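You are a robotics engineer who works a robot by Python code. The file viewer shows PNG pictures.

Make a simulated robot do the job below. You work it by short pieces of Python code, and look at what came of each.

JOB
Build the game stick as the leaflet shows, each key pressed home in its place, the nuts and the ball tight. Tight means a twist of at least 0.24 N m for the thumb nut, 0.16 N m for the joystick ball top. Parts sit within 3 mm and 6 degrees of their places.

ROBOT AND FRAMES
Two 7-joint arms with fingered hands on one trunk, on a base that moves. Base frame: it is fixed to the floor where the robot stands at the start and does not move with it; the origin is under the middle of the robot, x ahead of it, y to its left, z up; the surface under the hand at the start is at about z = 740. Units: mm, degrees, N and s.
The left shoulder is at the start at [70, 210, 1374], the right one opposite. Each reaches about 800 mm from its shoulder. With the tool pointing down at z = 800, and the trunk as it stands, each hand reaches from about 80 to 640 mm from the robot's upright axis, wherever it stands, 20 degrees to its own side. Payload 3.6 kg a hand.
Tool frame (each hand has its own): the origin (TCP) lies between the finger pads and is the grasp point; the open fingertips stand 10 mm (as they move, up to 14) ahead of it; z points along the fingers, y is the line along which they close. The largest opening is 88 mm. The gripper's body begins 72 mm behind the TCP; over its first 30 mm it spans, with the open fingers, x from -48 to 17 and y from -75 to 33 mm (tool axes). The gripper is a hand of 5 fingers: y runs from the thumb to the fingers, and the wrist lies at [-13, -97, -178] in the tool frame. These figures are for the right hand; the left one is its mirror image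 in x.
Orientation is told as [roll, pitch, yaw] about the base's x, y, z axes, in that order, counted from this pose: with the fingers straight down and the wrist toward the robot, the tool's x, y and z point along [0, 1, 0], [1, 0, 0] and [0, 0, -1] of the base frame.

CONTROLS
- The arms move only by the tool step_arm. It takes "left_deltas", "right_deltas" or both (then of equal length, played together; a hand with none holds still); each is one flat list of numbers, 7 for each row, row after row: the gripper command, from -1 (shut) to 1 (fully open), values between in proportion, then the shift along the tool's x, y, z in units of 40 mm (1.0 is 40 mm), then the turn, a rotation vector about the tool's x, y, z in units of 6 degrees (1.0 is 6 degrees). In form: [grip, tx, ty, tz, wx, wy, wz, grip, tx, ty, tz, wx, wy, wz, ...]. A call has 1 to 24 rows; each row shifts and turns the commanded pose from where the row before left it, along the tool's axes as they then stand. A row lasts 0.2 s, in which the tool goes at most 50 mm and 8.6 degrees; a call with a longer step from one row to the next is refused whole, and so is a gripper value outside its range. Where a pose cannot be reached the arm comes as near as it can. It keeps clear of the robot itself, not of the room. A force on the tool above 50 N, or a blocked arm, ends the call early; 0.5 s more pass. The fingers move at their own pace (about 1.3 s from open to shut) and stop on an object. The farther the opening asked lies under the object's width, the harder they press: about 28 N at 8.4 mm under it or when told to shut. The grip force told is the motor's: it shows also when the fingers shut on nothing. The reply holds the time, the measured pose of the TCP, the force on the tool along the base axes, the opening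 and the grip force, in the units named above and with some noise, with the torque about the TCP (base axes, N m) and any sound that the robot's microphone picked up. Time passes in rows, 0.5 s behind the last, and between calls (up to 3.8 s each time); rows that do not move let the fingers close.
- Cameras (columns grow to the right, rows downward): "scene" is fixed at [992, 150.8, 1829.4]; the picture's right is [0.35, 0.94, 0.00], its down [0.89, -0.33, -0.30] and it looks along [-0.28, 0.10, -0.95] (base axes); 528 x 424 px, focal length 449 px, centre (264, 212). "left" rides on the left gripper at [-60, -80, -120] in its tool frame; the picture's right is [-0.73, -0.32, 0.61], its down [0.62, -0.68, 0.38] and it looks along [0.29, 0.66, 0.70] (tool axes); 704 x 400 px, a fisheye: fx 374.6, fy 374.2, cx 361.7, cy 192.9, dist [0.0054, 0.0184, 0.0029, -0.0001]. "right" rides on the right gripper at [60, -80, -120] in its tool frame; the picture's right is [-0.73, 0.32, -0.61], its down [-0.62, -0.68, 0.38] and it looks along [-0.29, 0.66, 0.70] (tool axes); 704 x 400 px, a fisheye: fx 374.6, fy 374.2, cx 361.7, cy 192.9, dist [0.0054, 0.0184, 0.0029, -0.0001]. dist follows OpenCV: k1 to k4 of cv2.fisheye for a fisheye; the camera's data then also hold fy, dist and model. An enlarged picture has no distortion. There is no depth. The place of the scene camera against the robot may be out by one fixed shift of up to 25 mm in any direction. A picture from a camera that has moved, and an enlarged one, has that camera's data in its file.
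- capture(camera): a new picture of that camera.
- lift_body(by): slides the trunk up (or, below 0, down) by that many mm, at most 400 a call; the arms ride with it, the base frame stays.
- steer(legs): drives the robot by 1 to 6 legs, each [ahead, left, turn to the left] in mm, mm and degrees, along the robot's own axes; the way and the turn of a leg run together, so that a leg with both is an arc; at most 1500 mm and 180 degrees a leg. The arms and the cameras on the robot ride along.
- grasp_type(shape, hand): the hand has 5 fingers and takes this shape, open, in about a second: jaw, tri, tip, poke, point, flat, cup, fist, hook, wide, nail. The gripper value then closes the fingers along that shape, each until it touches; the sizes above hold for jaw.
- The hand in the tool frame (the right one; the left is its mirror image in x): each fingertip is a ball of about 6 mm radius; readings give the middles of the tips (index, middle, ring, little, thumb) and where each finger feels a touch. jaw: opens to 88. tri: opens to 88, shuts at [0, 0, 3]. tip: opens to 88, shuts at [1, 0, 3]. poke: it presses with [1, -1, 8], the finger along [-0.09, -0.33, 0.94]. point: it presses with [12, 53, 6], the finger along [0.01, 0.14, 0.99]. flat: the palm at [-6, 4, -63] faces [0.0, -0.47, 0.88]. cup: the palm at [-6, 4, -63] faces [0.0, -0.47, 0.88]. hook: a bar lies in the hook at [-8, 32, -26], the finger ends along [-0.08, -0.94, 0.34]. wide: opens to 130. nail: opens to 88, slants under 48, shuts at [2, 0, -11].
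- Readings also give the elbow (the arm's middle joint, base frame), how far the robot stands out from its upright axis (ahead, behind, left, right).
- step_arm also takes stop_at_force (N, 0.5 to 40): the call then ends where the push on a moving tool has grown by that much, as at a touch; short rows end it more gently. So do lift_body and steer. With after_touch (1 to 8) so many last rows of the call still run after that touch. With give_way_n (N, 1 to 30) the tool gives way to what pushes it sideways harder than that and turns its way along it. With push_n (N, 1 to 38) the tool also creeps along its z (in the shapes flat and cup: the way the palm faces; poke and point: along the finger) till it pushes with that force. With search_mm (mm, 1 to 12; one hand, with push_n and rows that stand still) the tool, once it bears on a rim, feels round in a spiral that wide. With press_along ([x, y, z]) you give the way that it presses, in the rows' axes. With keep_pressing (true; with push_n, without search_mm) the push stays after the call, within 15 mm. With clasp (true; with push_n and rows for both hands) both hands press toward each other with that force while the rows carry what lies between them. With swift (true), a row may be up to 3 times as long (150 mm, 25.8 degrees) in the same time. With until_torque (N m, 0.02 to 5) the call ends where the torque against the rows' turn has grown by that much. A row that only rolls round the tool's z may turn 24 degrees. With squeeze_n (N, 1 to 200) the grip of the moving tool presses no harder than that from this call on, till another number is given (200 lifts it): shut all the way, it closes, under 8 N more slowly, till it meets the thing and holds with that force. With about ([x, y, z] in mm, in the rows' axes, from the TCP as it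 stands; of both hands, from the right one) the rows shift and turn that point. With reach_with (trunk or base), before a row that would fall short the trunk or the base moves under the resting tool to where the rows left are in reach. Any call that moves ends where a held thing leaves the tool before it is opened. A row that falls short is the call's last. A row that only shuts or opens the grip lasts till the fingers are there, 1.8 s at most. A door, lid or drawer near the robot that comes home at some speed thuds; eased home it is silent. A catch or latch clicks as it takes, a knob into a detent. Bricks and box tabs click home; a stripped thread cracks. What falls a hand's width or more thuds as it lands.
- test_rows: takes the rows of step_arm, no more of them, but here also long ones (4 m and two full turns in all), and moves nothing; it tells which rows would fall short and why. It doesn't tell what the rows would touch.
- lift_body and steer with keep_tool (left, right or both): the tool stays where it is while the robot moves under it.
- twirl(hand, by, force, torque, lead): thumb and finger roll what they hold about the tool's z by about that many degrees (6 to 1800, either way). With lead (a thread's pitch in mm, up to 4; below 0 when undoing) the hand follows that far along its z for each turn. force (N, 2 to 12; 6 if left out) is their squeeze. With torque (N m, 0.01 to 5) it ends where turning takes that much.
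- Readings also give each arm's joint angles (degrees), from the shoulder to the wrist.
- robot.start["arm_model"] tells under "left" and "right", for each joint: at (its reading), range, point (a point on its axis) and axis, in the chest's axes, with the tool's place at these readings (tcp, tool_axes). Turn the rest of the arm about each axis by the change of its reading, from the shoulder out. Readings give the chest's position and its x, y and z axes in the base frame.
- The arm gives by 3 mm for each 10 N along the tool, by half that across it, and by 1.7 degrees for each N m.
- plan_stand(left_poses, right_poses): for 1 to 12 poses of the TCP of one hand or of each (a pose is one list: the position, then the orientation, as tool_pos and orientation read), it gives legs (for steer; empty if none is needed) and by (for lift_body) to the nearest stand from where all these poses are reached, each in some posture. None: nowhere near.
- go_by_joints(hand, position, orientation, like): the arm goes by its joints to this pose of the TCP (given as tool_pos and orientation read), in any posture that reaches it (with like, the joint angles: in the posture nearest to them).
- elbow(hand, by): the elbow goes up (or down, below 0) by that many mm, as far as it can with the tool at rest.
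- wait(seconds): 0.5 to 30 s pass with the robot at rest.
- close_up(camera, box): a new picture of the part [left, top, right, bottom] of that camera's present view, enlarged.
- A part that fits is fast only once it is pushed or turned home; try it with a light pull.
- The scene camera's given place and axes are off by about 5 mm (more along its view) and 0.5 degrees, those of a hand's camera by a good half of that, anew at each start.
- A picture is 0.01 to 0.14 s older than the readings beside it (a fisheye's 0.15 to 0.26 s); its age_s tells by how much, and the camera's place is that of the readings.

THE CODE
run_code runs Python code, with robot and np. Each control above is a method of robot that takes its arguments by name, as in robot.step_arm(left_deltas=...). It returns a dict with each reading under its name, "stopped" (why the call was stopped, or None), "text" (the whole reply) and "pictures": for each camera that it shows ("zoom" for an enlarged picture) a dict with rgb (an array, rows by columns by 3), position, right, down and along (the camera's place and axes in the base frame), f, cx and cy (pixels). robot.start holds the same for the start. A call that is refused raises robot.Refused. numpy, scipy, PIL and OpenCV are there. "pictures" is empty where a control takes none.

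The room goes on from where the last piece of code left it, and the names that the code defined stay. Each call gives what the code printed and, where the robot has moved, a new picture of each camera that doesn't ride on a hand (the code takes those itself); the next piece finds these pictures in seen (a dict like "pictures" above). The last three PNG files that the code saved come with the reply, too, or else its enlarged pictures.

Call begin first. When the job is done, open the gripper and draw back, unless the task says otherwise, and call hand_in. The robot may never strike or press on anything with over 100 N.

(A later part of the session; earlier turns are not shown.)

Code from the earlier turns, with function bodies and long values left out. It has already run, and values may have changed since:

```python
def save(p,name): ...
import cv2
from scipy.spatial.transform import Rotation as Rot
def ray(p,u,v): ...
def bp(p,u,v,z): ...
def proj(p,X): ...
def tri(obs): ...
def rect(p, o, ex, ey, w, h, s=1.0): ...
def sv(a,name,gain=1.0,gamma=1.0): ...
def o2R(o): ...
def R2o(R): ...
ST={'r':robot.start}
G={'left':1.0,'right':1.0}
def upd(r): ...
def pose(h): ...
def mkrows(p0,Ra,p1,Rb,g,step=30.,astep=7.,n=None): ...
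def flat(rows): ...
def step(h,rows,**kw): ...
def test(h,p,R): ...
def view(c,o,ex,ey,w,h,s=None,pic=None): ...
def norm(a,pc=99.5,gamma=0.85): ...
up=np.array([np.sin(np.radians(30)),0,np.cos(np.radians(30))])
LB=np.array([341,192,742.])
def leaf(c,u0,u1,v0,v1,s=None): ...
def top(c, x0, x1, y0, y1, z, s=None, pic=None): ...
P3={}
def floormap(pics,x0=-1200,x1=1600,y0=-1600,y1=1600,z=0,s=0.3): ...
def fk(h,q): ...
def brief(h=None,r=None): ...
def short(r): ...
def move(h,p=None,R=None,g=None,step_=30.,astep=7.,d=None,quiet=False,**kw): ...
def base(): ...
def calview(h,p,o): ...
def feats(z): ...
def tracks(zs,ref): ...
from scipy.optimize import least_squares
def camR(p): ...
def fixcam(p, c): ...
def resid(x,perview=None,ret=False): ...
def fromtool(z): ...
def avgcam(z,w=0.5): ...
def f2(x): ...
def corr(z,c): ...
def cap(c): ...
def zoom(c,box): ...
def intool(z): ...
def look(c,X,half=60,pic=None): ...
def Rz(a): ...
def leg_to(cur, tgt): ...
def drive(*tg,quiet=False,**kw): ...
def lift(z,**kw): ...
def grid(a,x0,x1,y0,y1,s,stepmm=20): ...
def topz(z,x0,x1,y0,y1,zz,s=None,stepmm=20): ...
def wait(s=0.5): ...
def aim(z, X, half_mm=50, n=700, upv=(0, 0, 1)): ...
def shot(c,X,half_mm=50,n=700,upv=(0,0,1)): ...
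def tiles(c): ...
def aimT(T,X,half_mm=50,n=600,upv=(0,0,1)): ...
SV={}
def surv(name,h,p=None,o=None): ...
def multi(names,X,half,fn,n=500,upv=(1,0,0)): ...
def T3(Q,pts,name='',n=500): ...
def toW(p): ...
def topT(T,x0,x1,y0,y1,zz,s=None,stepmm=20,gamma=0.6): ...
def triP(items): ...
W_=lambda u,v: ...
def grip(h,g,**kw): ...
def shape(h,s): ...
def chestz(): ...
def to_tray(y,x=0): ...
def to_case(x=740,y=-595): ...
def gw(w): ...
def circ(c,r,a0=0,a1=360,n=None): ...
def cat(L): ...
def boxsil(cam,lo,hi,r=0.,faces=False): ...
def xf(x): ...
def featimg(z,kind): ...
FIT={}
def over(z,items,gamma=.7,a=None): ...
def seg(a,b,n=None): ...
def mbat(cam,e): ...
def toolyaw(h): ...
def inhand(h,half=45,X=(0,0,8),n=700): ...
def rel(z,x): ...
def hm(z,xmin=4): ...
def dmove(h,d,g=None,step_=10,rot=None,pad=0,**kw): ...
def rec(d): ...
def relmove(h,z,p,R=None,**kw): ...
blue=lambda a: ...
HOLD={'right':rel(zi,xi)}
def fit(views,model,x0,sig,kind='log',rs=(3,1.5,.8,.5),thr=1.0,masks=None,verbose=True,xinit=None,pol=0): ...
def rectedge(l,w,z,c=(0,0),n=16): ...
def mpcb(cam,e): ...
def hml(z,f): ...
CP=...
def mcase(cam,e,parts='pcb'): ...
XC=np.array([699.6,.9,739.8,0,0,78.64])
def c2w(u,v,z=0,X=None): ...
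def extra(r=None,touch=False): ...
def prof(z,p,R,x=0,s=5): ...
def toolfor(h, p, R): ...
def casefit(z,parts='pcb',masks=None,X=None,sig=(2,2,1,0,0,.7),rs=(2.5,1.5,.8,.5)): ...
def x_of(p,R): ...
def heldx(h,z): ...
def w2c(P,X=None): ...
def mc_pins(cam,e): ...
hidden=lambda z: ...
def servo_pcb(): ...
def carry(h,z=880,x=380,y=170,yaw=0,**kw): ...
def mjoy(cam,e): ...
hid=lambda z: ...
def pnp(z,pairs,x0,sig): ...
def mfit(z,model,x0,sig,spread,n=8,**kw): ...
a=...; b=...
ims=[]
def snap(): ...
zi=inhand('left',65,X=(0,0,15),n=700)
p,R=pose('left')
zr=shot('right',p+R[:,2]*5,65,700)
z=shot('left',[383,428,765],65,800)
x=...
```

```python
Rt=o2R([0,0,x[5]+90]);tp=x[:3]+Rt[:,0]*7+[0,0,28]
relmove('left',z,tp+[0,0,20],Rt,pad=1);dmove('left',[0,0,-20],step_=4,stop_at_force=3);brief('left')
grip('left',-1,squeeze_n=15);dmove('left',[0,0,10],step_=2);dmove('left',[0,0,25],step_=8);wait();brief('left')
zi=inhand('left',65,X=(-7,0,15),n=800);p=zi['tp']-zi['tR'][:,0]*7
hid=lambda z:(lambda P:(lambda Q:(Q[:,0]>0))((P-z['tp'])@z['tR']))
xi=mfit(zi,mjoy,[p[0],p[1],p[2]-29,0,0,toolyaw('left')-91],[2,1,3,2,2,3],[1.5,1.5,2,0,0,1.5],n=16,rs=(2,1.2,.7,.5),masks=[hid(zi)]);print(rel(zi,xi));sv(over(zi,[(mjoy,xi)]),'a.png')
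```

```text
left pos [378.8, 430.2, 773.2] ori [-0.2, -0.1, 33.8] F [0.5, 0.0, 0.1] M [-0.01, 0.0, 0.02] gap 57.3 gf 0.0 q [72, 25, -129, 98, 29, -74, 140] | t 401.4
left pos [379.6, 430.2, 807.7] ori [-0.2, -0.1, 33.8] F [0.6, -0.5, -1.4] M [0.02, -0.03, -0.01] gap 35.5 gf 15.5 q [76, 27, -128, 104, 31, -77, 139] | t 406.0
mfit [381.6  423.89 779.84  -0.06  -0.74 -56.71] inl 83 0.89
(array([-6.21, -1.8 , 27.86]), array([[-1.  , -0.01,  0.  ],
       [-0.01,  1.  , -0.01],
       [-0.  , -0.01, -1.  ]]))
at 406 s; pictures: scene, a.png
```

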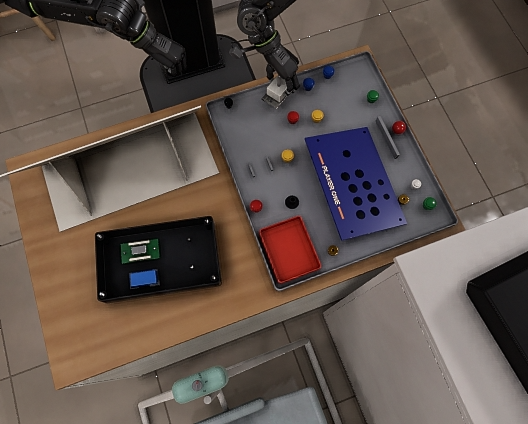

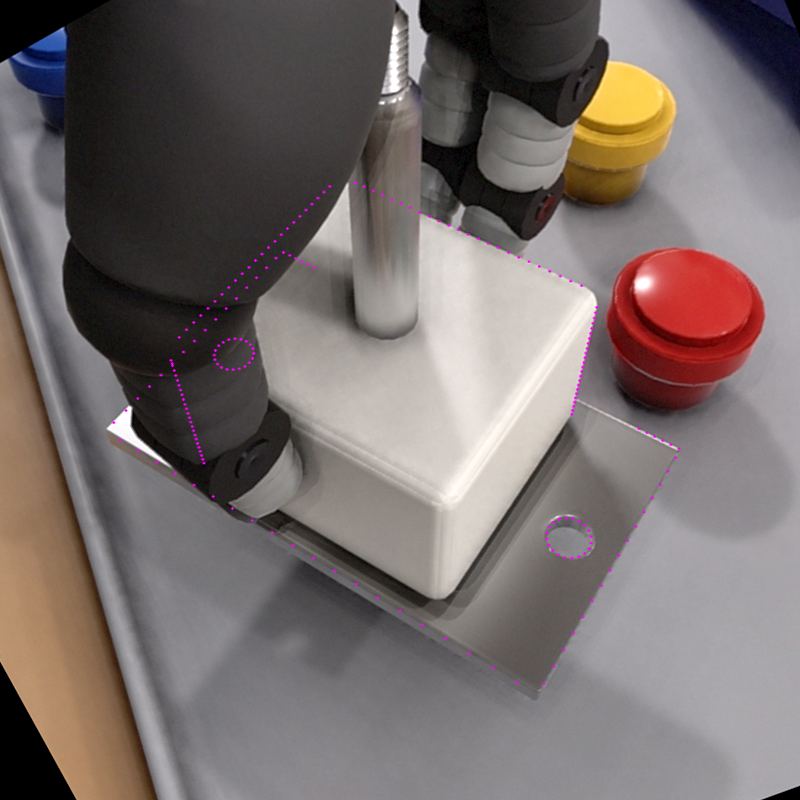

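```python
HOLD['left']=rel(zi,xi)
carry('right',quiet=True)
dmove('left',[0,0,70],step_=15);carry('left',step_=20,astep=5)
to_case(790,-592)
brief('left');extra(touch=True)
pt,Rt=toolfor('left',c2w(CP['ju'],CP['jv'],85),Rz(78.64-90));print(pt,R2o(Rt))
test('left',pt-[0,0,80],Rt)
```

```text
left pos [309.3, 451.4, 879.3] ori [0.3, 0.0, 0.1] F [-0.1, -0.6, -1.2] M [0.04, -0.04, 0.01] gap 34.8 gf 14.8 q [88, 47, -137, 133, 11, -69, 115] | t 411.8
base [ 787.4 -590.8   90.1]
left pos [613.4, -214.8, 879.5] ori [0.2, 0.0, 90.2] F [-0.7, -0.1, -2.5] M [0.01, 0.02, -0.02] gap 35.2 gf 14.9 q [88, 47, -137, 133, 11, -69, 115] | t 432.7
  >> left_touch: [[-7.9, 20.5, 3.8], [6.4, 19.9, 3.0], -, -, [-1.1, -24.4, 3.0]]
[703.69  77.56 852.68] [ 0.28  0.46 79.14]
every row is in reach
left fingertips at the last pose, as now bent (base frame): [[715.0, 99.0, 769.0], [701.0, 102.0, 770.0], [683.0, 80.0, 828.0], [672.0, 80.0, 832.0], [699.0, 52.0, 770.0]]
at 433 s; pictures: scene
```

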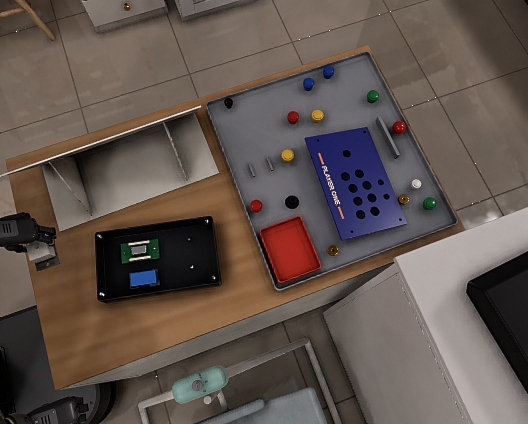

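```python
def armpts(h,r=None):
    r=r or ST['r'];p,R,pts=fk(h,r[h+'_joint angles']);C=np.array(r['chest axes']).T;c=np.array(r['chest position'])
    return pts@C.T+c,C@p+c,C@R
def leafdist(P):
    Q=np.array(P,float)-LB;a=np.clip(Q@up,0,305);b=np.clip(-Q[...,1],0,410)
    return np.linalg.norm(Q-a[...,None]*up-b[...,None]*np.array([0,-1,0]),axis=-1)
def clear(h):
    pts,p,R=armpts(h);t=np.linspace(0,1,8)[:,None]
    print(h,'elbow',pts[3],'wrist',pts[5],'leaflet dist: upper %.0f fore %.0f hand %.0f'%tuple(leafdist(a+(b-a)*t).min() for a,b in[(pts[1],pts[3]),(pts[3],pts[5]),(pts[5],p)]))
clear('left')
move('left',[660,-120,880],Rt,step_=20);move('right',[930,-140,880],[0,0,95],quiet=True);clear('left')
lift(1180,keep_tool='both');brief();clear('left')
move('left',pt+[0,0,10],Rt,step_=20);clear('left')
```

```text
left elbow [ 362.87 -303.62 1228.05] wrist [ 601.19 -312.44 1058.37] leaflet dist: upper 271 fore 141 hand 127
left pos [657.2, -119.0, 880.4] ori [0.5, 0.6, 79.1] F [-0.5, -0.3, -0.8] M [-0.01, 0.01, 0.03] gap 35.2 gf 15.4 q [84, 41, -122, 114, 25, -54, 93] | t 434.5
left elbow [ 391.21 -279.59 1214.82] wrist [ 629.03 -211.06 1058.57] leaflet dist: upper 240 fore 119 hand 142
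left pos [657.6, -118.7, 880.3] ori [0.5, 0.5, 79.1] F [0.7, 0.3, -1.9] M [-0.04, -0.03, -0.01] gap 34.7 gf 15.1 q [95, 44, -121, 122, 36, -57, 89] | t 437.5
right pos [931.5, -140.1, 879.3] ori [-0.1, -0.1, 95.0] F [-1.2, -0.5, -0.1] M [0.0, 0.04, -0.02] gap 4.1 gf 0.0 q [43, 49, -63, 127, 26, -81, 64] | t 437.5
left elbow [ 378.16 -286.46 1190.01] wrist [ 628.92 -210.93 1059.29] leaflet dist: upper 227 fore 112 hand 142
left pos [705.2, 76.6, 863.9] ori [-0.1, 0.7, 79.1] F [-0.3, 0.7, -1.3] M [0.01, 0.06, 0.0] gap 34.7 gf 15.1 q [88, 18, -117, 64, 67, -37, 55] | t 440.2
left elbow [ 508.12 -222.78 1164.92] wrist [ 675.18  -15.49 1043.28] leaflet dist: upper 160 fore 137 hand 185
at 440 s; pictures: scene
```

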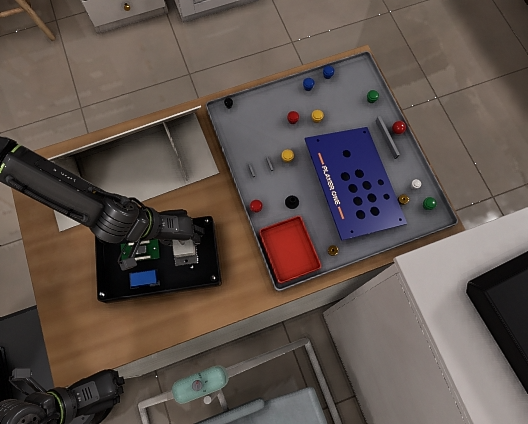

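```python
def mcase2(cam,e):
    L=[mcase(cam,e,'cb')]
    for s in(-1,1):
        L.append(circ([CP['ju'],-(CP['jv']+s*34),22.3],2.9,n=14))
    return cat(L)
pt,Rt=toolfor('left',c2w(CP['ju'],CP['jv'],45),Rz(78.64-90))
move('left',pt,Rt,step_=10,stop_at_force=4);clear('left');wait()
def look_joy():
    z=shot('left',c2w(CP['ju']-10,CP['jv']+25,30),90,1000)
    xc=fit(z,mcase2,XC,(2,2,1,0,0,.3),'log',rs=(2.5,1.5,.8,.5),thr=.5)
    xi=mfit(z,mjoy,heldx('left',z),[1,1,1,1.5,1.5,2],[.7,.7,.7,0,0,.7],n=5,rs=(1.5,1,.7,.5),masks=[hid(z)])
    print(rel(z,xi)[0],w2c(xi[:3],xc),xc[5]-90-xi[5]);return z,xc,xi
z,xc,xi=look_joy()
sv(over(z,[(mjoy,xi),(mcase2,xc)],gamma=.5),'a.png')
```

```text
left pos [702.5, 78.8, 811.2] ori [0.5, 0.2, 79.0] F [-0.1, 0.7, -1.0] M [-0.01, 0.02, -0.03] gap 34.2 gf 15.1 q [81, 15, -117, 57, 64, -33, 55] | t 443.1
left elbow [ 522.82 -224.83 1128.64] wrist [672.7  -15.01 990.13] leaflet dist: upper 126 fore 110 hand 180
fit [700.04   1.37 739.37   0.     0.    78.47] inl 67/125 sd [0.16 0.14 0.21 0.09]
mfit [706.58  76.61 782.86   0.1    3.22 -11.51] inl 70 0.75
[-4.21 -1.7  28.31] [75.02 -8.62 43.49] -0.019896282364115336
at 444 s; pictures: scene, a.png
```

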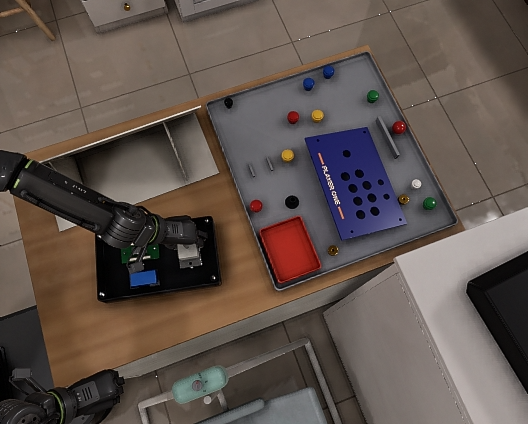

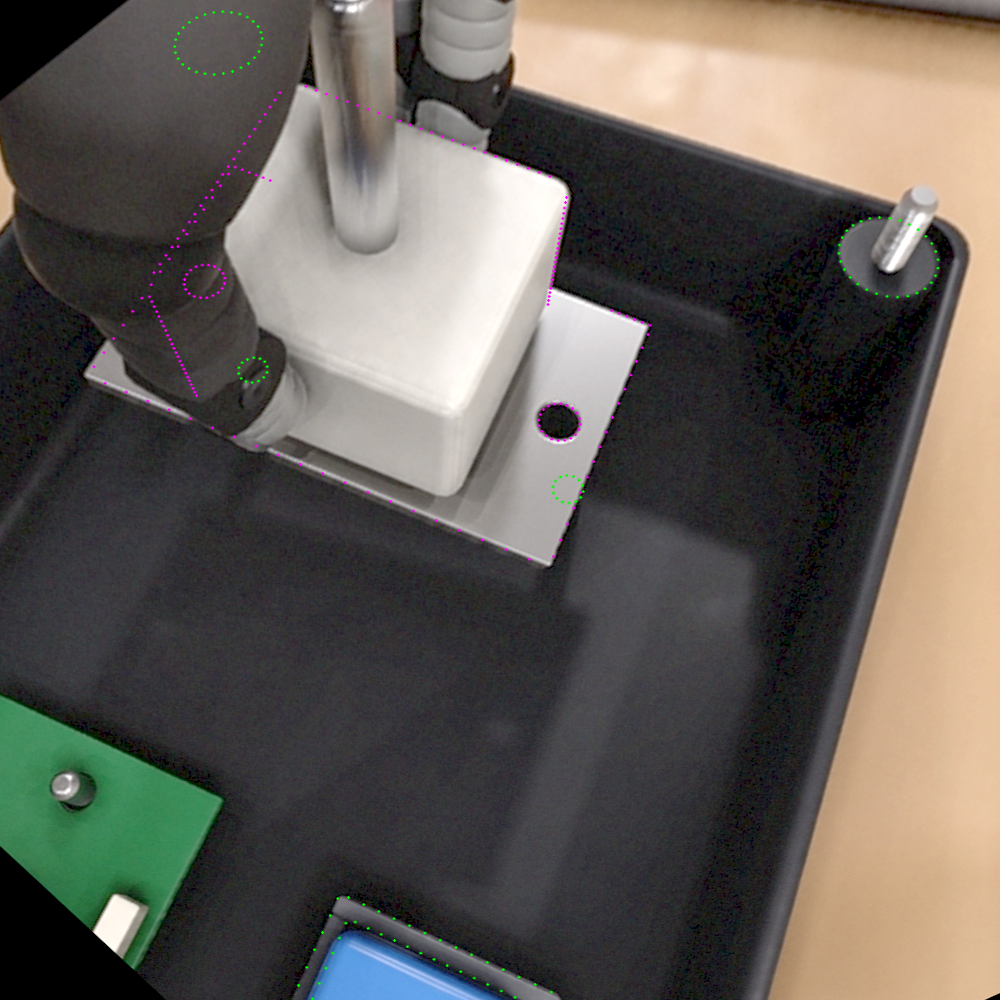

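```python
def place_rel(h,z,xi,p,R,gain=1.0,zfix=False,**kw):
    # move so that the held part (fitted as xi in picture z) comes to (p,R)
    pi,Ri=xf(xi);rv=Rot.from_matrix(R@Ri.T).as_rotvec()*gain;dR=Rot.from_rotvec(rv).as_matrix()
    dp=(np.array(p)-pi)*[gain,gain,0 if zfix else 1]
    d=pi+dp+dR@(z['tp']-pi)-z['tp']
    return dmove(h,d,rot=np.degrees(rv),**kw)
HOLD['left']=rel(z,xi)
place_rel('left',z,xi,c2w(CP['ju'],CP['jv'],27.5,xc),Rz(xc[5]-90),step_=6,pad=1)
for it in range(4):
    wait();z,xc,xi=look_joy();HOLD['left']=rel(z,xi)
    d=c2w(CP['ju'],CP['jv'],27.5,xc)-xi[:3];dy=xc[5]-90-xi[5]
    if np.hypot(d[0],d[1])<.7 and abs(dy)<.7:break
    dmove('left',[d[0]*.85,d[1]*.85,0],rot=[0,0,dy*.7],pad=1)
clear('left')
r=dmove('left',[0,0,-14],step_=2,stop_at_force=2.5);brief('left');wait()
z,xc,xi=look_joy()
sv(over(z,[(mjoy,xi),(mcase2,xc)],gamma=.5)[:750,:],'a.png')
```

```text
fit [699.8    0.59 739.35   0.     0.    78.58] inl 54/119 sd [0.19 0.17 0.22 0.11]
mfit [708.61  75.32 766.38   0.66   1.81 -10.88] inl 88 0.95
[-3.97 -1.58 28.15] [75.   -6.16 27.03] -0.5346117664420724
fit [699.53   1.14 739.13   0.     0.    78.62] inl 65/121 sd [0.17 0.15 0.21 0.1 ]
mfit [708.78  73.94 766.65   0.77   1.97 -10.67] inl 89 0.96
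[-4.   -1.61 28.12] [73.19 -5.3  27.52] -0.7030752359254482
fit [698.81   1.3  739.38   0.     0.    78.47] inl 68/122 sd [0.17 0.14 0.2  0.1 ]
mfit [709.02  74.39 766.74   0.74   2.14 -11.3 ] inl 88 0.95
[-3.99 -1.64 28.13] [73.66 -4.6  27.36] -0.2283484140686607
left elbow [ 523.08 -227.92 1114.8 ] wrist [665.93 -15.74 972.5 ] leaflet dist: upper 113 fore 98 hand 176
left pos [707.4, 76.4, 782.6] ori [-2.4, 0.0, 78.3] F [-0.1, 1.2, -0.5] M [0.05, 0.01, -0.05] gap 34.2 gf 15.1 q [76, 14, -115, 52, 65, -28, 52] | t 449.1
fit [700.14   0.68 739.86   0.     0.    78.53] inl 73/114 sd [0.18 0.15 0.19 0.1 ]
mfit [710.39  74.11 754.81   1.09   3.91 -11.61] inl 80 0.86
[-3.12 -1.47 28.33] [74.   -4.55 14.95] 0.14165266473968785
at 450 s; pictures: scene, a.png
```

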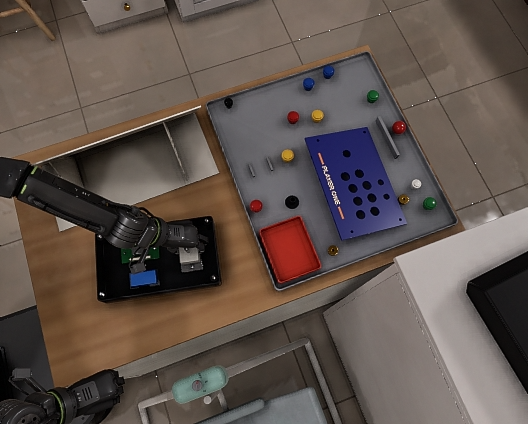

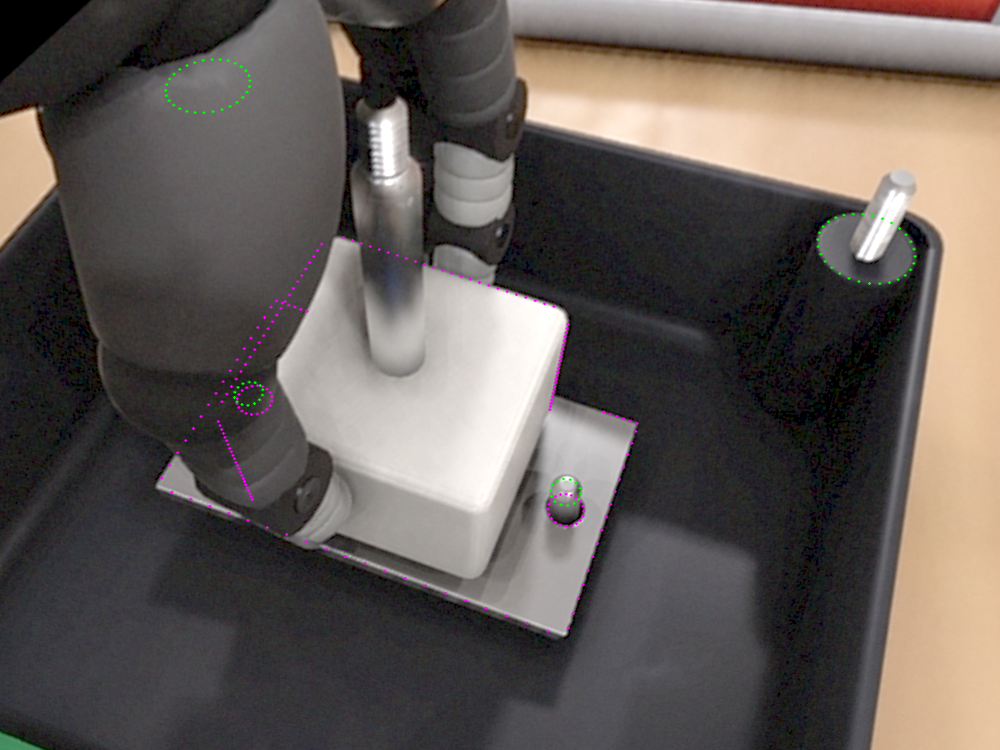

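```python
r=dmove('left',[0,0,-12],step_=2,stop_at_force=4,rot=[0,-1.5,0]);brief('left');clear('left')
r=step('left',[[G['left'],0,0,0,0,0,0]]*6,push_n=6);brief('left')
grip('left',gw(52));dmove('left',[0,0,30],step_=5,stop_at_force=5);dmove('left',[0,-5,45],step_=15,stop_at_force=5);wait();brief('left')
z=shot('left',c2w(CP['ju']-5,CP['jv']+15,30),85,900)
xc=fit(z,mcase2,XC,(2,2,1,0,0,.3),'log',rs=(2.5,1.5,.8,.5),thr=.5)
xi=mfit(z,mjoy,x_of(c2w(CP['ju'],CP['jv'],6,xc),Rz(xc[5]-90)),[1,1,2,2,2,2],[.7,.7,1,0,0,.7],n=5,rs=(1.5,1,.7,.5));print(w2c(xi[:3],xc))
sv(norm(z['rgb'],gamma=.5),'a.png')
```

```text
left pos [705.1, 78.6, 774.0] ori [-3.9, -0.6, 78.2] F [-1.9, 2.5, -0.6] M [0.0, 0.0, 0.05] gap 35.1 gf 14.8 q [75, 14, -114, 50, 66, -26, 51] | t 451.4
  >> stopped in row 6 (left hand): the force on the tool changed by as much as was asked; the commanded pose now lies on the row's line, as far along as the tool got
left elbow [ 528.84 -231.25 1097.93] wrist [661.28 -15.73 950.69] leaflet dist: upper 99 fore 88 hand 177
left pos [705.3, 78.6, 773.5] ori [-3.9, -0.7, 78.2] F [-2.4, 1.6, 5.4] M [-0.08, 0.01, 0.05] gap 35.5 gf 14.8 q [74, 13, -114, 50, 66, -26, 50] | t 452.8
left pos [706.2, 71.9, 845.6] ori [-3.9, -0.7, 78.2] F [0.9, 0.6, 1.2] M [0.0, -0.01, -0.01] gap 53.3 gf 0.0 q [83, 20, -113, 65, 64, -33, 56] | t 460.0
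fit [699.09   1.15 739.3    0.     0.    78.47] inl 49/89 sd [0.22 0.2  0.33 0.1 ]
mfit [709.66  74.64 746.64  -0.3    0.09 -10.86] inl 149 0.74
[74.12 -4.34  7.33]
at 460 s; pictures: scene, a.png
```

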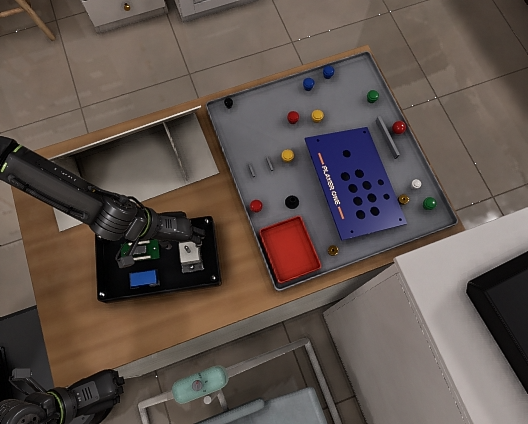

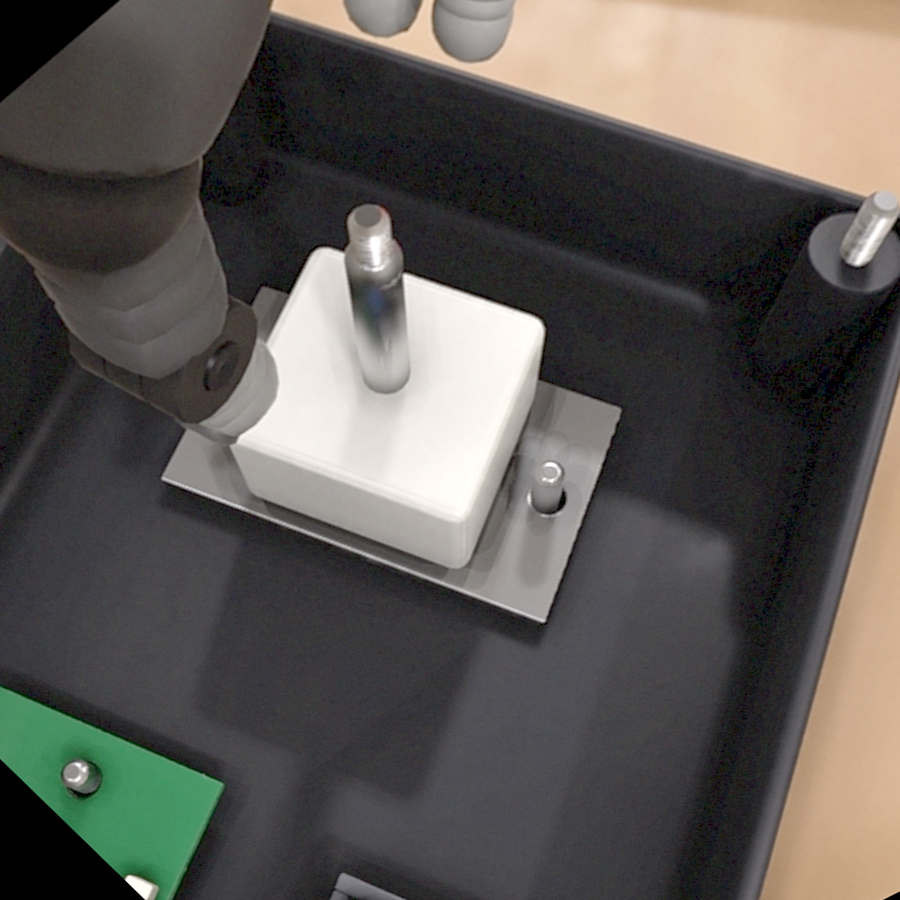

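```python
dmove('left',[0,0,25]);move('left',[740,40,880],[15,0,100],step_=15);wait();brief('left');clear('left')
z=shot('left',[680,450,760],190,1000);sv(norm(z['rgb'],gamma=.5)[250:750],'a.png');zU=z
zs=zoom('scene',[85,205,235,315]);sv(norm(zs['rgb'],gamma=.6),'b.png')
```

```text
left pos [741.7, 39.7, 879.0] ori [14.6, 0.1, 100.2] F [-0.4, -0.1, 0.3] M [0.05, -0.01, -0.02] gap 53.3 gf 0.0 q [90, 5, -117, 66, 59, -69, 80] | t 462.8
left pos [741.7, 40.3, 878.3] ori [14.7, 0.0, 100.1] F [-1.0, 0.3, 1.0] M [-0.03, 0.0, 0.01] gap 53.3 gf 0.0 q [90, 5, -117, 66, 59, -69, 80] | t 463.3
left elbow [ 579.12 -213.69 1170.04] wrist [ 792.49  -50.01 1054.51] leaflet dist: upper 185 fore 185 hand 274
at 463 s; pictures: scene, a.png, b.png
```

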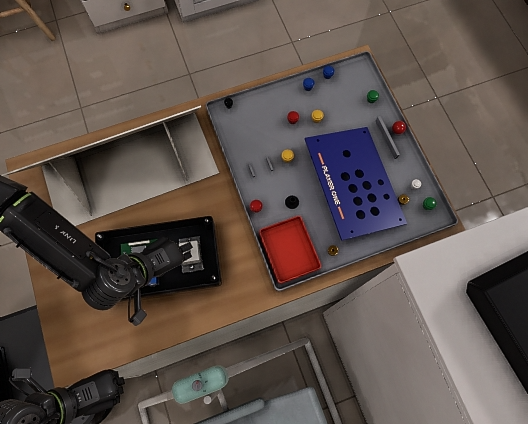

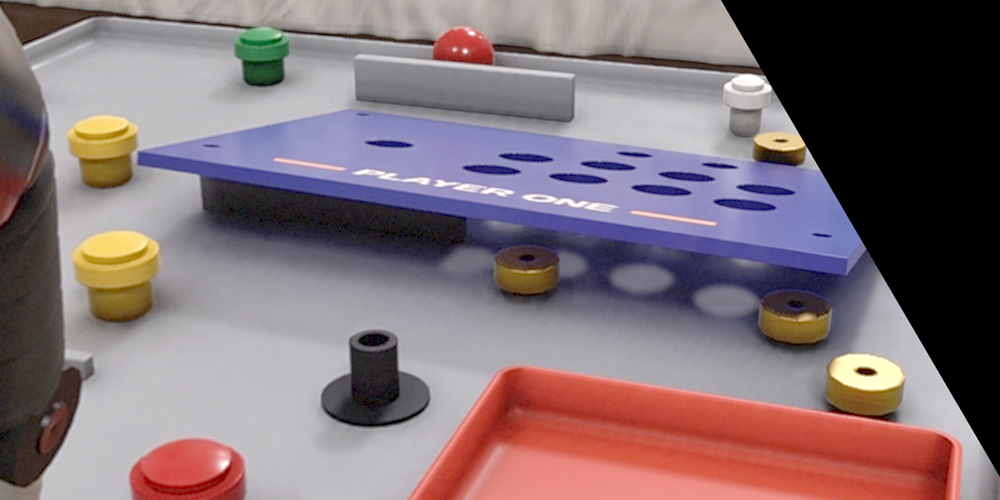

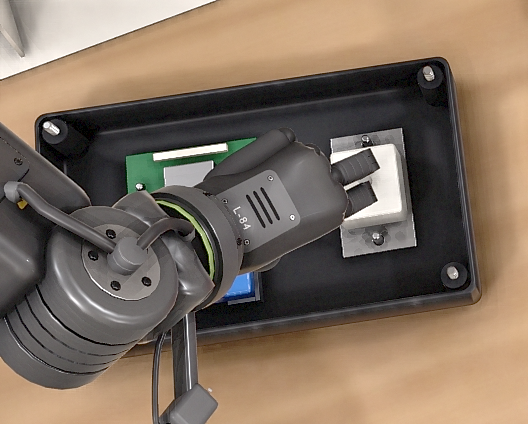

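```python
for nme,(u,v,zz) in dict(rail_end=(466,490,745.3),rail0=(202,459,745.3),nutC=(527,508,756),nutD=(796,554,756),nutB=(866,621,756),dust=(374,589,772)).items():print(nme,bp(zU,u,v,zz))
move('left',[680,-120,880],[0,0,90],step_=25,quiet=True);carry('left',quiet=True)
HOLES=dict(js=(74.5,-5,11),r1=(14.5,8,12),y1=(-20.5,16.3,12),g1=(-55.5,16.3,12),b1=(-90.5,10.5,12),g2=(14.5,-31.7,12),b2=(-20.5,-23.6,12),r2=(-55.5,-23.6,12),y2=(-90.5,-29.4,12),wh=(-22,56,8),bk=(-62,56,8))
PAN=[138,80,-100,5,3.6]
def mpan(cam,e,holes=None,outline=True):
    # origin: underside at the case's centre; x=u, y=-v
    hl,vb,vf,t,sr=e[:5] if len(e) else PAN
    H=HOLES if len(e)<=5 else {k:e[5+3*i:8+3*i] for i,k in enumerate(HOLES)}
    L=[]
    for k,(u,v,r) in H.items():
        if holes is None or k in holes:L.append(circ([u,-v,t],r,n=30))
    if outline:
        for s in(-1,1):
            for k in(-1,1):L.append(circ([s*126,k*68,t],sr,n=14))
            L.append(seg([s*hl,-vb,t],[s*hl,-vf,t],30))
        L+=[seg([-hl,-vb,t],[hl,-vb,t],40),seg([-hl,-vf,t],[hl,-vf,t],40)]
    return cat(L)
qa=aimT(SV['R1'],[680,515,770],170,1400);qb=aimT(SV['L1'],[680,515,770],170,1400)
pairs=[((126,68,5),P3['h1']),((126,-68,5),P3['h2']),((-126,-68,5),P3['h3']),((-126,68,5),P3['h4'])]
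s=least_squares(lambda x:np.concatenate([xf(x)[0]+xf(x)[1]@np.array(a)-b for a,b in pairs]),[680,520,765,-11,0,176]);print(s.x)
xp=mfit([qa],mpan,s.x,[4,4,4,2,2,2],[2,2,2,0,0,0],n=6,rs=(4,3,2,1))
e0=np.r_[xp,PAN,np.ravel(list(HOLES.values()))]
for q in (qa,qb):
    x=fit(q,mpan,e0,np.r_[[3,3,3,1,1,1],[2,2,2,0,1],[1.5]*33],'log',rs=(3,2,1,.6),verbose=False)
    print(x[:11],FIT['inl']);print(x[11:].reshape(-1,3).round(1).tolist())
sv(over(q,[(mpan,x)])[250:1150,100:1300],'a.png')
```

```text
rail_end [652.6  487.24 745.3 ]
rail0 [532.32 482.71 745.3 ]
nutC [689.28 454.75 756.  ]
nutD [792.35 446.87 756.  ]
nutB [820.89 403.71 756.  ]
dust [673.76 344.92 772.  ]
[680.62 522.43 763.82 -11.14   0.44 176.46]
mfit [668.76 524.21 766.79 -11.42   1.34 177.13] inl 208 0.48
[ 675.32  527.15  761.88  -11.57    0.65  176.65  139.95   81.86 -102.72    5.      3.48] 0.9953703703703703
[[74.9, -4.9, 10.8], [14.9, 8.1, 12.1], [-20.1, 16.1, 12.1], [-55.2, 16.1, 12.1], [-90.5, 10.5, 12.0], [15.0, -32.0, 12.1], [-20.0, -24.0, 12.1], [-55.0, -24.0, 12.1], [-90.0, -30.0, 12.1], [-20.2, 56.1, 8.2], [-60.2, 56.1, 8.2]]
[674.71 526.95 762.49 -11.41   0.75 176.51 139.74  81.96 -99.23   5.     3.29] 0.9609053497942387
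[[74.8, -4.7, 10.7], [15.0, 8.2, 12.0], [-20.0, 16.2, 12.0], [-55.0, 16.2, 12.0], [-90.1, 10.2, 12.0], [15.0, -31.7, 12.0], [-20.0, -23.7, 12.0], [-54.9, -23.7, 12.0], [-90.0, -29.7, 12.0], [-20.1, 56.1, 8.2], [-60.1, 56.1, 8.1]]
at 467 s; pictures: scene, a.png
```

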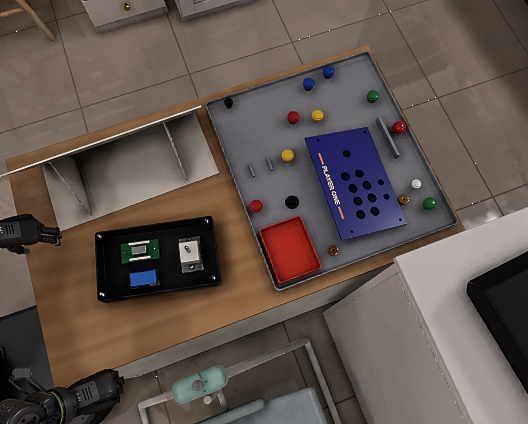

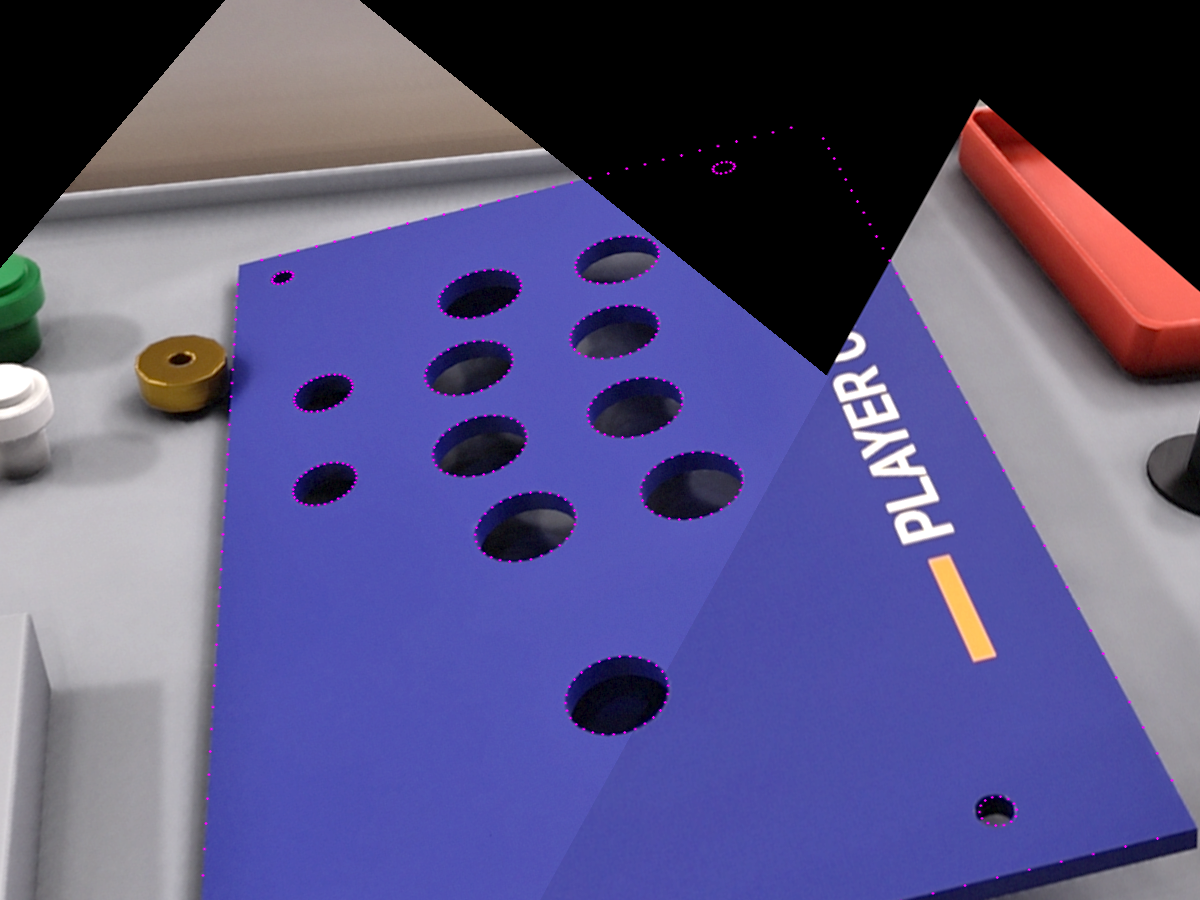

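```python
HOLES=dict(js=(75,-5,10.8),r1=(15,8,12.1),y1=(-20,16,12.1),g1=(-55,16,12.1),b1=(-90,10,12.1),g2=(15,-32,12.1),b2=(-20,-24,12.1),r2=(-55,-24,12.1),y2=(-90,-30,12.1),wh=(-20,56,8.2),bk=(-60,56,8.2))
PAN=[140,82,-102,5,3.45]
XP=np.array([675,527,762.2,-11.5,.7,176.6])
carry('right',quiet=True);lift(1260,keep_tool='both');shape('right','jaw');grip('right',0)
to_tray(760,-150)
move('left',toW([330,330,900]),[0,0,45]);wait()
a=cap('left')
move('left',toW([200,500,900]),[0,0,85]);wait()
b=cap('left')
fm=floormap([a,b],-900,1200,600,2200,s=.33)
sv(np.hstack(fm),'a.png');sv(np.vstack([norm(a['rgb']),norm(b['rgb'])]),'b.png')
```

```text
Traceback (most recent call last):
  File "code73", line 6, in <module>
    to_tray(760,-150)
    ~~~~~~~^^^^^^^^^^
  File "code33", line 7, in to_tray
    drive((-180,-760,0),(-180,y,0),quiet=True)
    ~~~~~^^^^^^^^^^^^^^^^^^^^^^^^^^^^^^^^^^^^^
  File "code24", line 33, in drive
    r=upd(robot.steer(legs=legs,**kw))
          ~~~~~~~~~~~^^^^^^^^^^^^^^^^
Refused: 1520.0 is not a number from -1500 to 1500
at 481 s; pictures: scene
```

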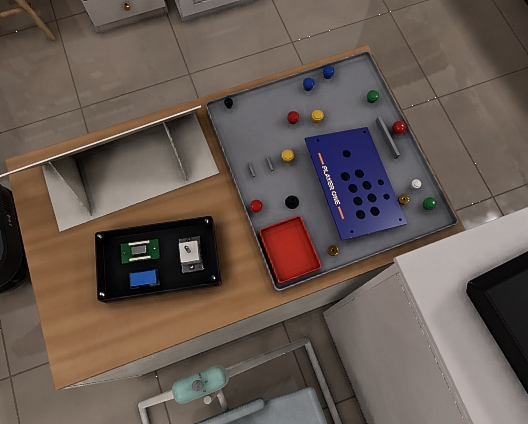

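```python
def drive(*tg,quiet=False,**kw):
    cur=base();legs=[]
    for t in tg:
        l=leg_to(cur,t);n=int(np.ceil(max(abs(l[0]),abs(l[1]),np.hypot(l[0],l[1]))/1400)) or 1
        legs+=[[l[0]/n,l[1]/n,l[2]/n]]*n;cur=np.array(t,float)
    r=upd(robot.steer(legs=legs,**kw))
    if not quiet:print('base',base(),'t',r['t'])
    extra(r);return r
print(base())
drive((-180,-760,0),(-180,0,0),quiet=True);drive((-170,760,0))
move('left',toW([330,330,900]),[0,0,45]);wait()
a=cap('left')
move('left',toW([200,520,900]),[0,0,85]);wait()
b=cap('left')
fm=floormap([a,b],-900,1200,600,2200,s=.33)
sv(np.hstack(fm),'a.png');sv(np.vstack([norm(a['rgb']),norm(b['rgb'])]),'b.png')
```

```text
[ 206.4 -789.6   -0.9]
base [-171.4  749.     0.3] t 491.5
left pos [157.8, 1080.6, 900.6] ori [-0.2, 0.7, 44.6] F [0.1, -0.7, 0.5] M [-0.01, 0.03, -0.01] gap 53.3 gf 0.0 q [94, 74, -143, 139, 18, -81, 131] | t 493.6
left pos [158.0, 1080.3, 900.2] ori [-0.2, 0.7, 44.6] F [0.6, -0.6, -0.2] M [-0.01, -0.03, 0.01] gap 53.3 gf 0.1 q [94, 74, -143, 139, 18, -81, 131] | t 495.0
  >> left hand out of reach, approached as far as the arm can: row 1 (row 1: joint 3, 6 at its end (1 is at the shoulder); short by 28.0 mm and 5.0 degrees)
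at 495 s; pictures: scene, a.png, b.png
```

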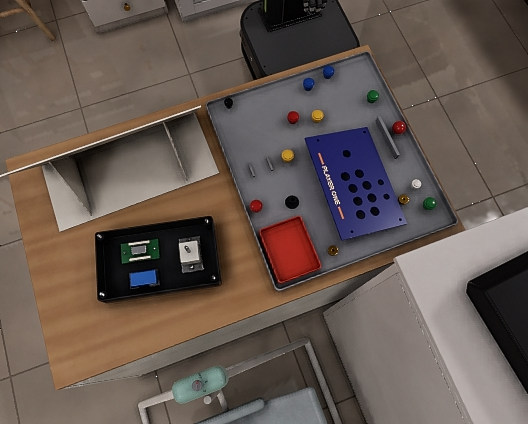

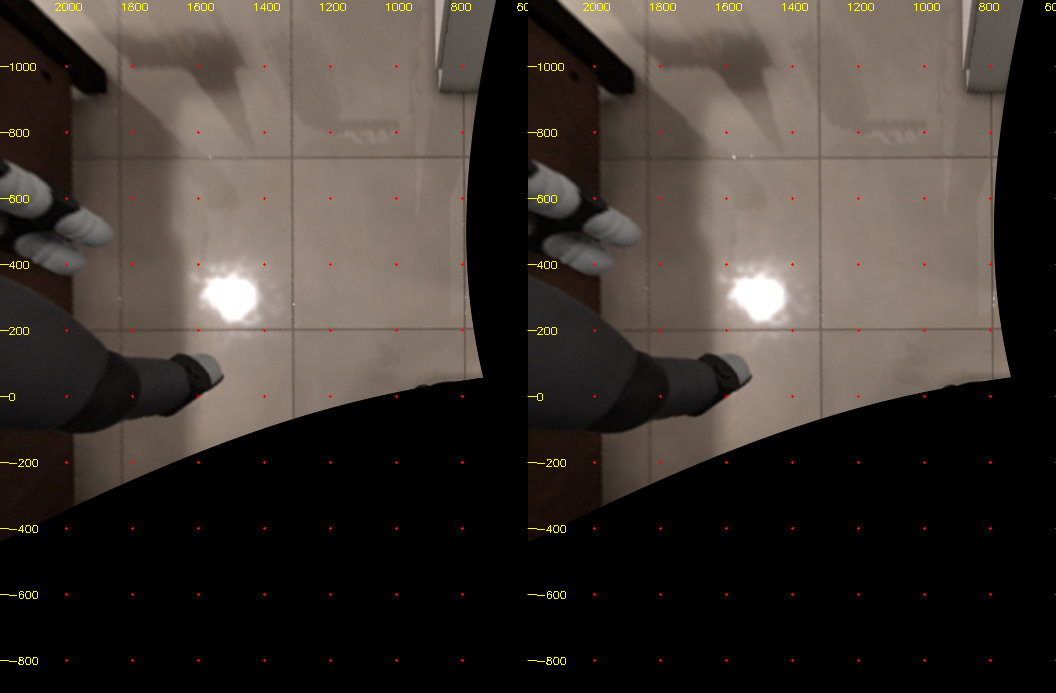

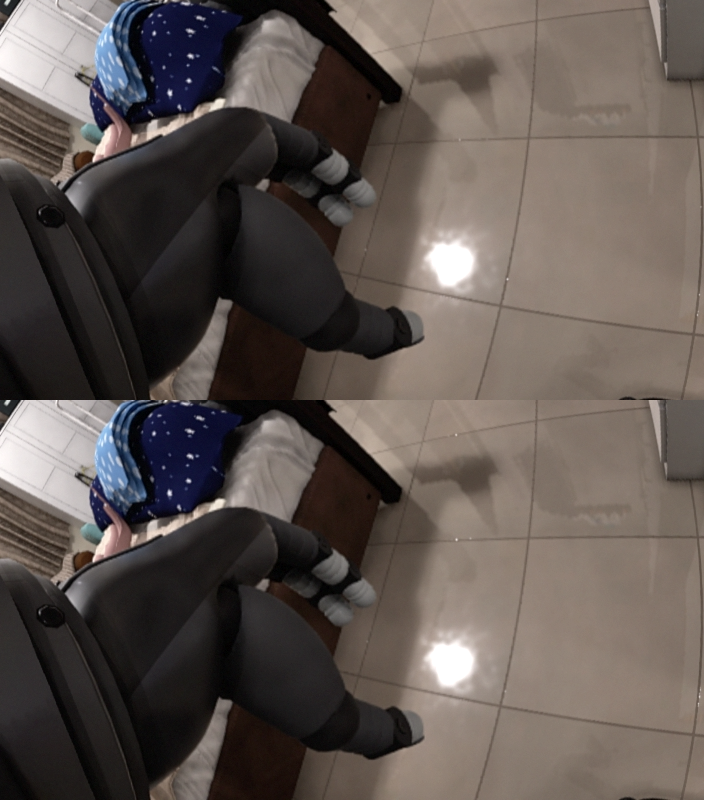

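```python
def gbj(h,p,o,like=None):
    o=np.array(o,float);o=R2o(o) if o.ndim==2 else o
    kw={} if like is None else dict(like=[float(v) for v in like])
    r=upd(robot.go_by_joints(hand=h,position=[float(v) for v in p],orientation=[float(v) for v in o],**kw));brief(h);return r
QC=[0,35,-35,130,0,-76,48]
def home(h,z=880):
    s=1 if h=='left' else -1
    return gbj(h,toW([390,s*170,z]),[0,0,base()[2]],QC)
move('left',toW([400,250,890]),[0,0,10],quiet=True);home('left')
drive((-150,1200,0),(200,1250,0),quiet=True);drive((200,1250,-75),quiet=True);drive((500,1200,-75),quiet=True);drive((500,1055,-75));brief()
pp,Rp=xf(XP)
Rg=Rp@np.array([[-1,0,0],[0,1,0],[0,0,-1.]]).T;print(R2o(Rg))
gp=pp+Rp@np.array([15,73,2.5]);print(gp)
test('right',gp,Rg)
move('right',gp+Rp[:,2]*70,Rg,g=gw(70));wait()
z=shot('right',pp+Rp@[-10,40,5],130,1100)
xp=fit(z,mpan,XP,[3,3,2,1,1,1],'log',rs=(3,2,1,.6))
sv(over(z,[(mpan,xp)]),'a.png')
```

```text
left pos [217.2, 920.2, 879.0] ori [-0.2, 0.1, 0.2] F [0.1, 0.7, 0.0] M [-0.01, 0.0, 0.0] gap 53.3 gf 0.1 q [-1, 37, -31, 131, 4, -79, 46] | t 499.6
base [ 501.8 1049.7  -74.8] t 512.4
left pos [762.7, 718.2, 880.8] ori [0.1, -0.1, -75.1] F [-0.4, -0.2, 0.2] M [0.03, -0.01, 0.0] gap 53.3 gf 0.1 q [-1, 37, -31, 131, 4, -79, 46] | t 512.4
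right pos [434.8, 637.5, 880.0] ori [-0.1, -0.3, -74.6] F [0.5, 0.6, -0.8] M [0.01, 0.0, 0.0] gap 43.9 gf 0.2 q [56, 57, -100, 132, 10, -74, 92] | t 512.4
[ -0.02 -11.52 -93.4 ]
[655.82 456.99 779.23]
every row is in reach
right fingertips at the last pose, as now bent (base frame): [[659.0, 428.0, 781.0], [645.0, 429.0, 782.0], [631.0, 430.0, 784.0], [618.0, 431.0, 795.0], [657.0, 483.0, 771.0]]
right pos [657.7, 468.7, 848.3] ori [-0.2, -11.4, -93.5] F [0.1, -0.2, -0.3] M [0.02, -0.02, 0.0] gap 70.5 gf 0.0 q [58, 5, -91, 66, 12, -75, 97] | t 515.7
fit [674.54 528.14 761.4  -10.08   1.44 176.34] inl 188/365 sd [0.06 0.07 0.19 0.17 0.09 0.05]
at 516 s; pictures: scene, a.png
```

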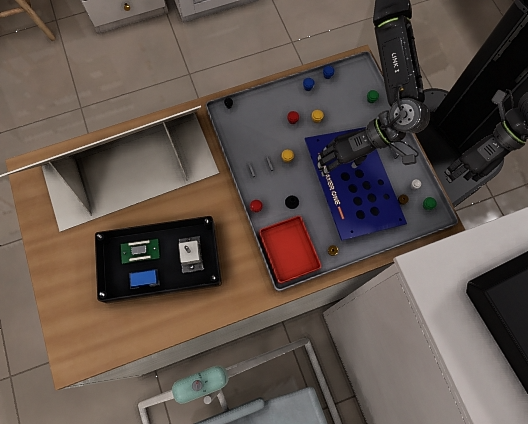

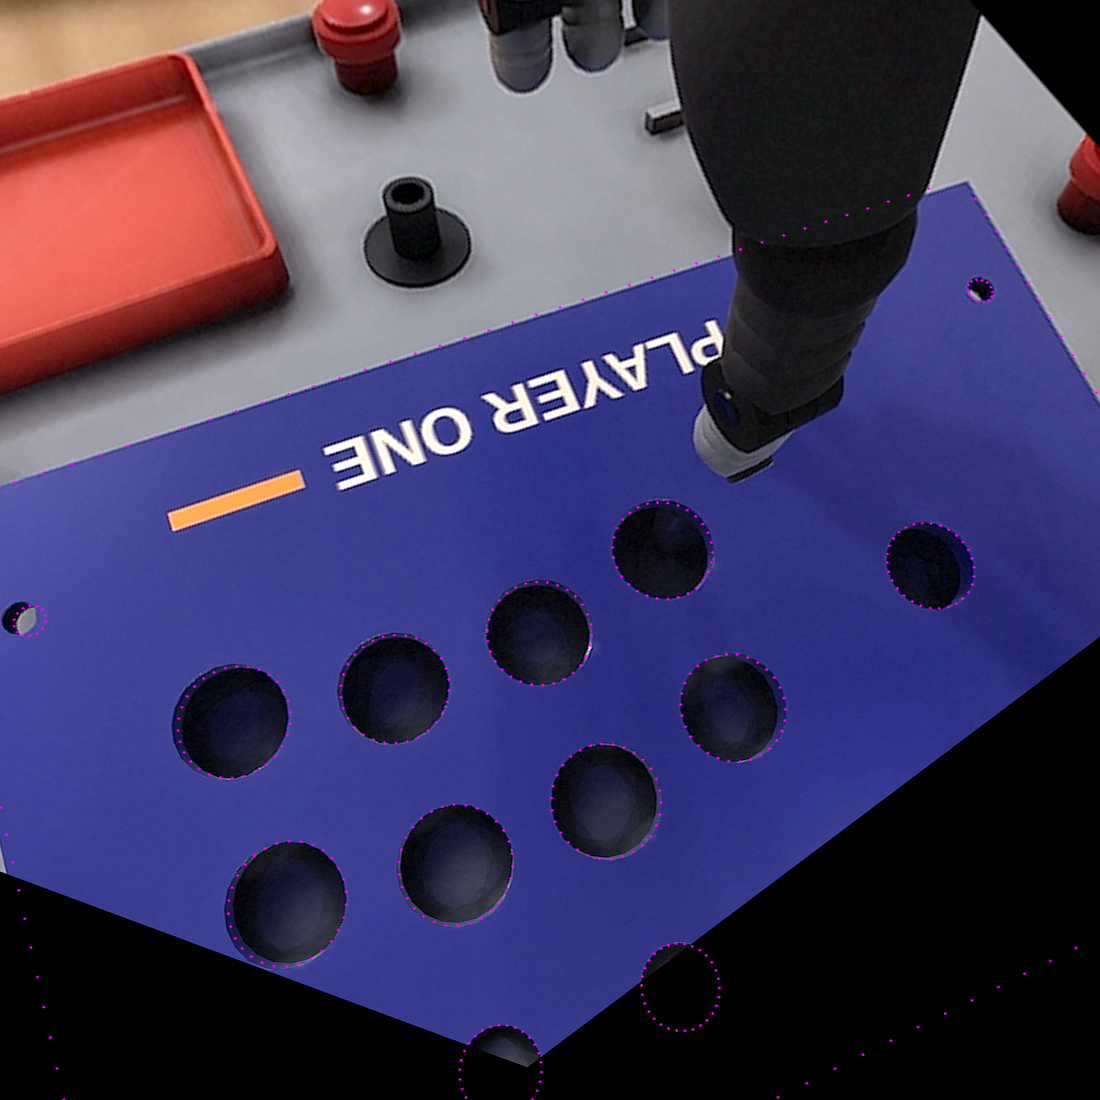

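```python
def holearcs(cam,c,r,t,n=16,far=True):
    a=np.degrees(np.arctan2(cam[1]-c[1],cam[0]-c[0]))
    L=[circ([c[0],c[1],t],r,a-80,a+80,n)]
    if far:L.append(circ([c[0],c[1],0],r,a+125,a+235,n*2//3))
    return L
def mpan(cam,e,holes=None,outline=True,far=True):
    hl,vb,vf,t,sr=e[:5] if len(e) else PAN
    L=[]
    for k,(u,v,r) in HOLES.items():
        if holes is None or k in holes:L+=holearcs(cam,(u,-v),r,t,far=far)
    if outline:
        for s in(-1,1):
            for k in(-1,1):L+=holearcs(cam,(s*126,k*68),sr,t,8,far=False)
            zz=0 if s*cam[0]>140 else t
            L.append(seg([s*hl,-vb,zz],[s*hl,-vf,zz],30))
        zz=0 if cam[1]<-82 else t;L.append(seg([-hl,-vb,zz],[hl,-vb,zz],40))
        zz=0 if cam[1]>102 else t;L.append(seg([-hl,-vf,zz],[hl,-vf,zz],40))
    return cat(L)
for q in (qa,qb,z):
    x=mfit(q,mpan,np.r_[XP,PAN],[3,3,2,1,1,1,1,1,2,1,.01],[1,1,1,0,0,0],n=4,rs=(2.5,1.5,1,.6))
sv(over(z,[(mpan,x)]),'a.png')
```

```text
mfit [675.47 527.04 761.07 -11.53   0.61 176.63 140.06  81.83 -99.91   5.75   3.45] inl 369 0.96
mfit [675.5  526.89 761.12 -11.44   0.68 176.49 139.98  81.94 -99.72   5.77   3.45] inl 411 0.96
mfit [ 674.64  528.13  761.69  -11.41    0.7   176.46  140.18   82.   -100.02    5.12    3.45] inl 311 0.97
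at 516 s; pictures: a.png
```

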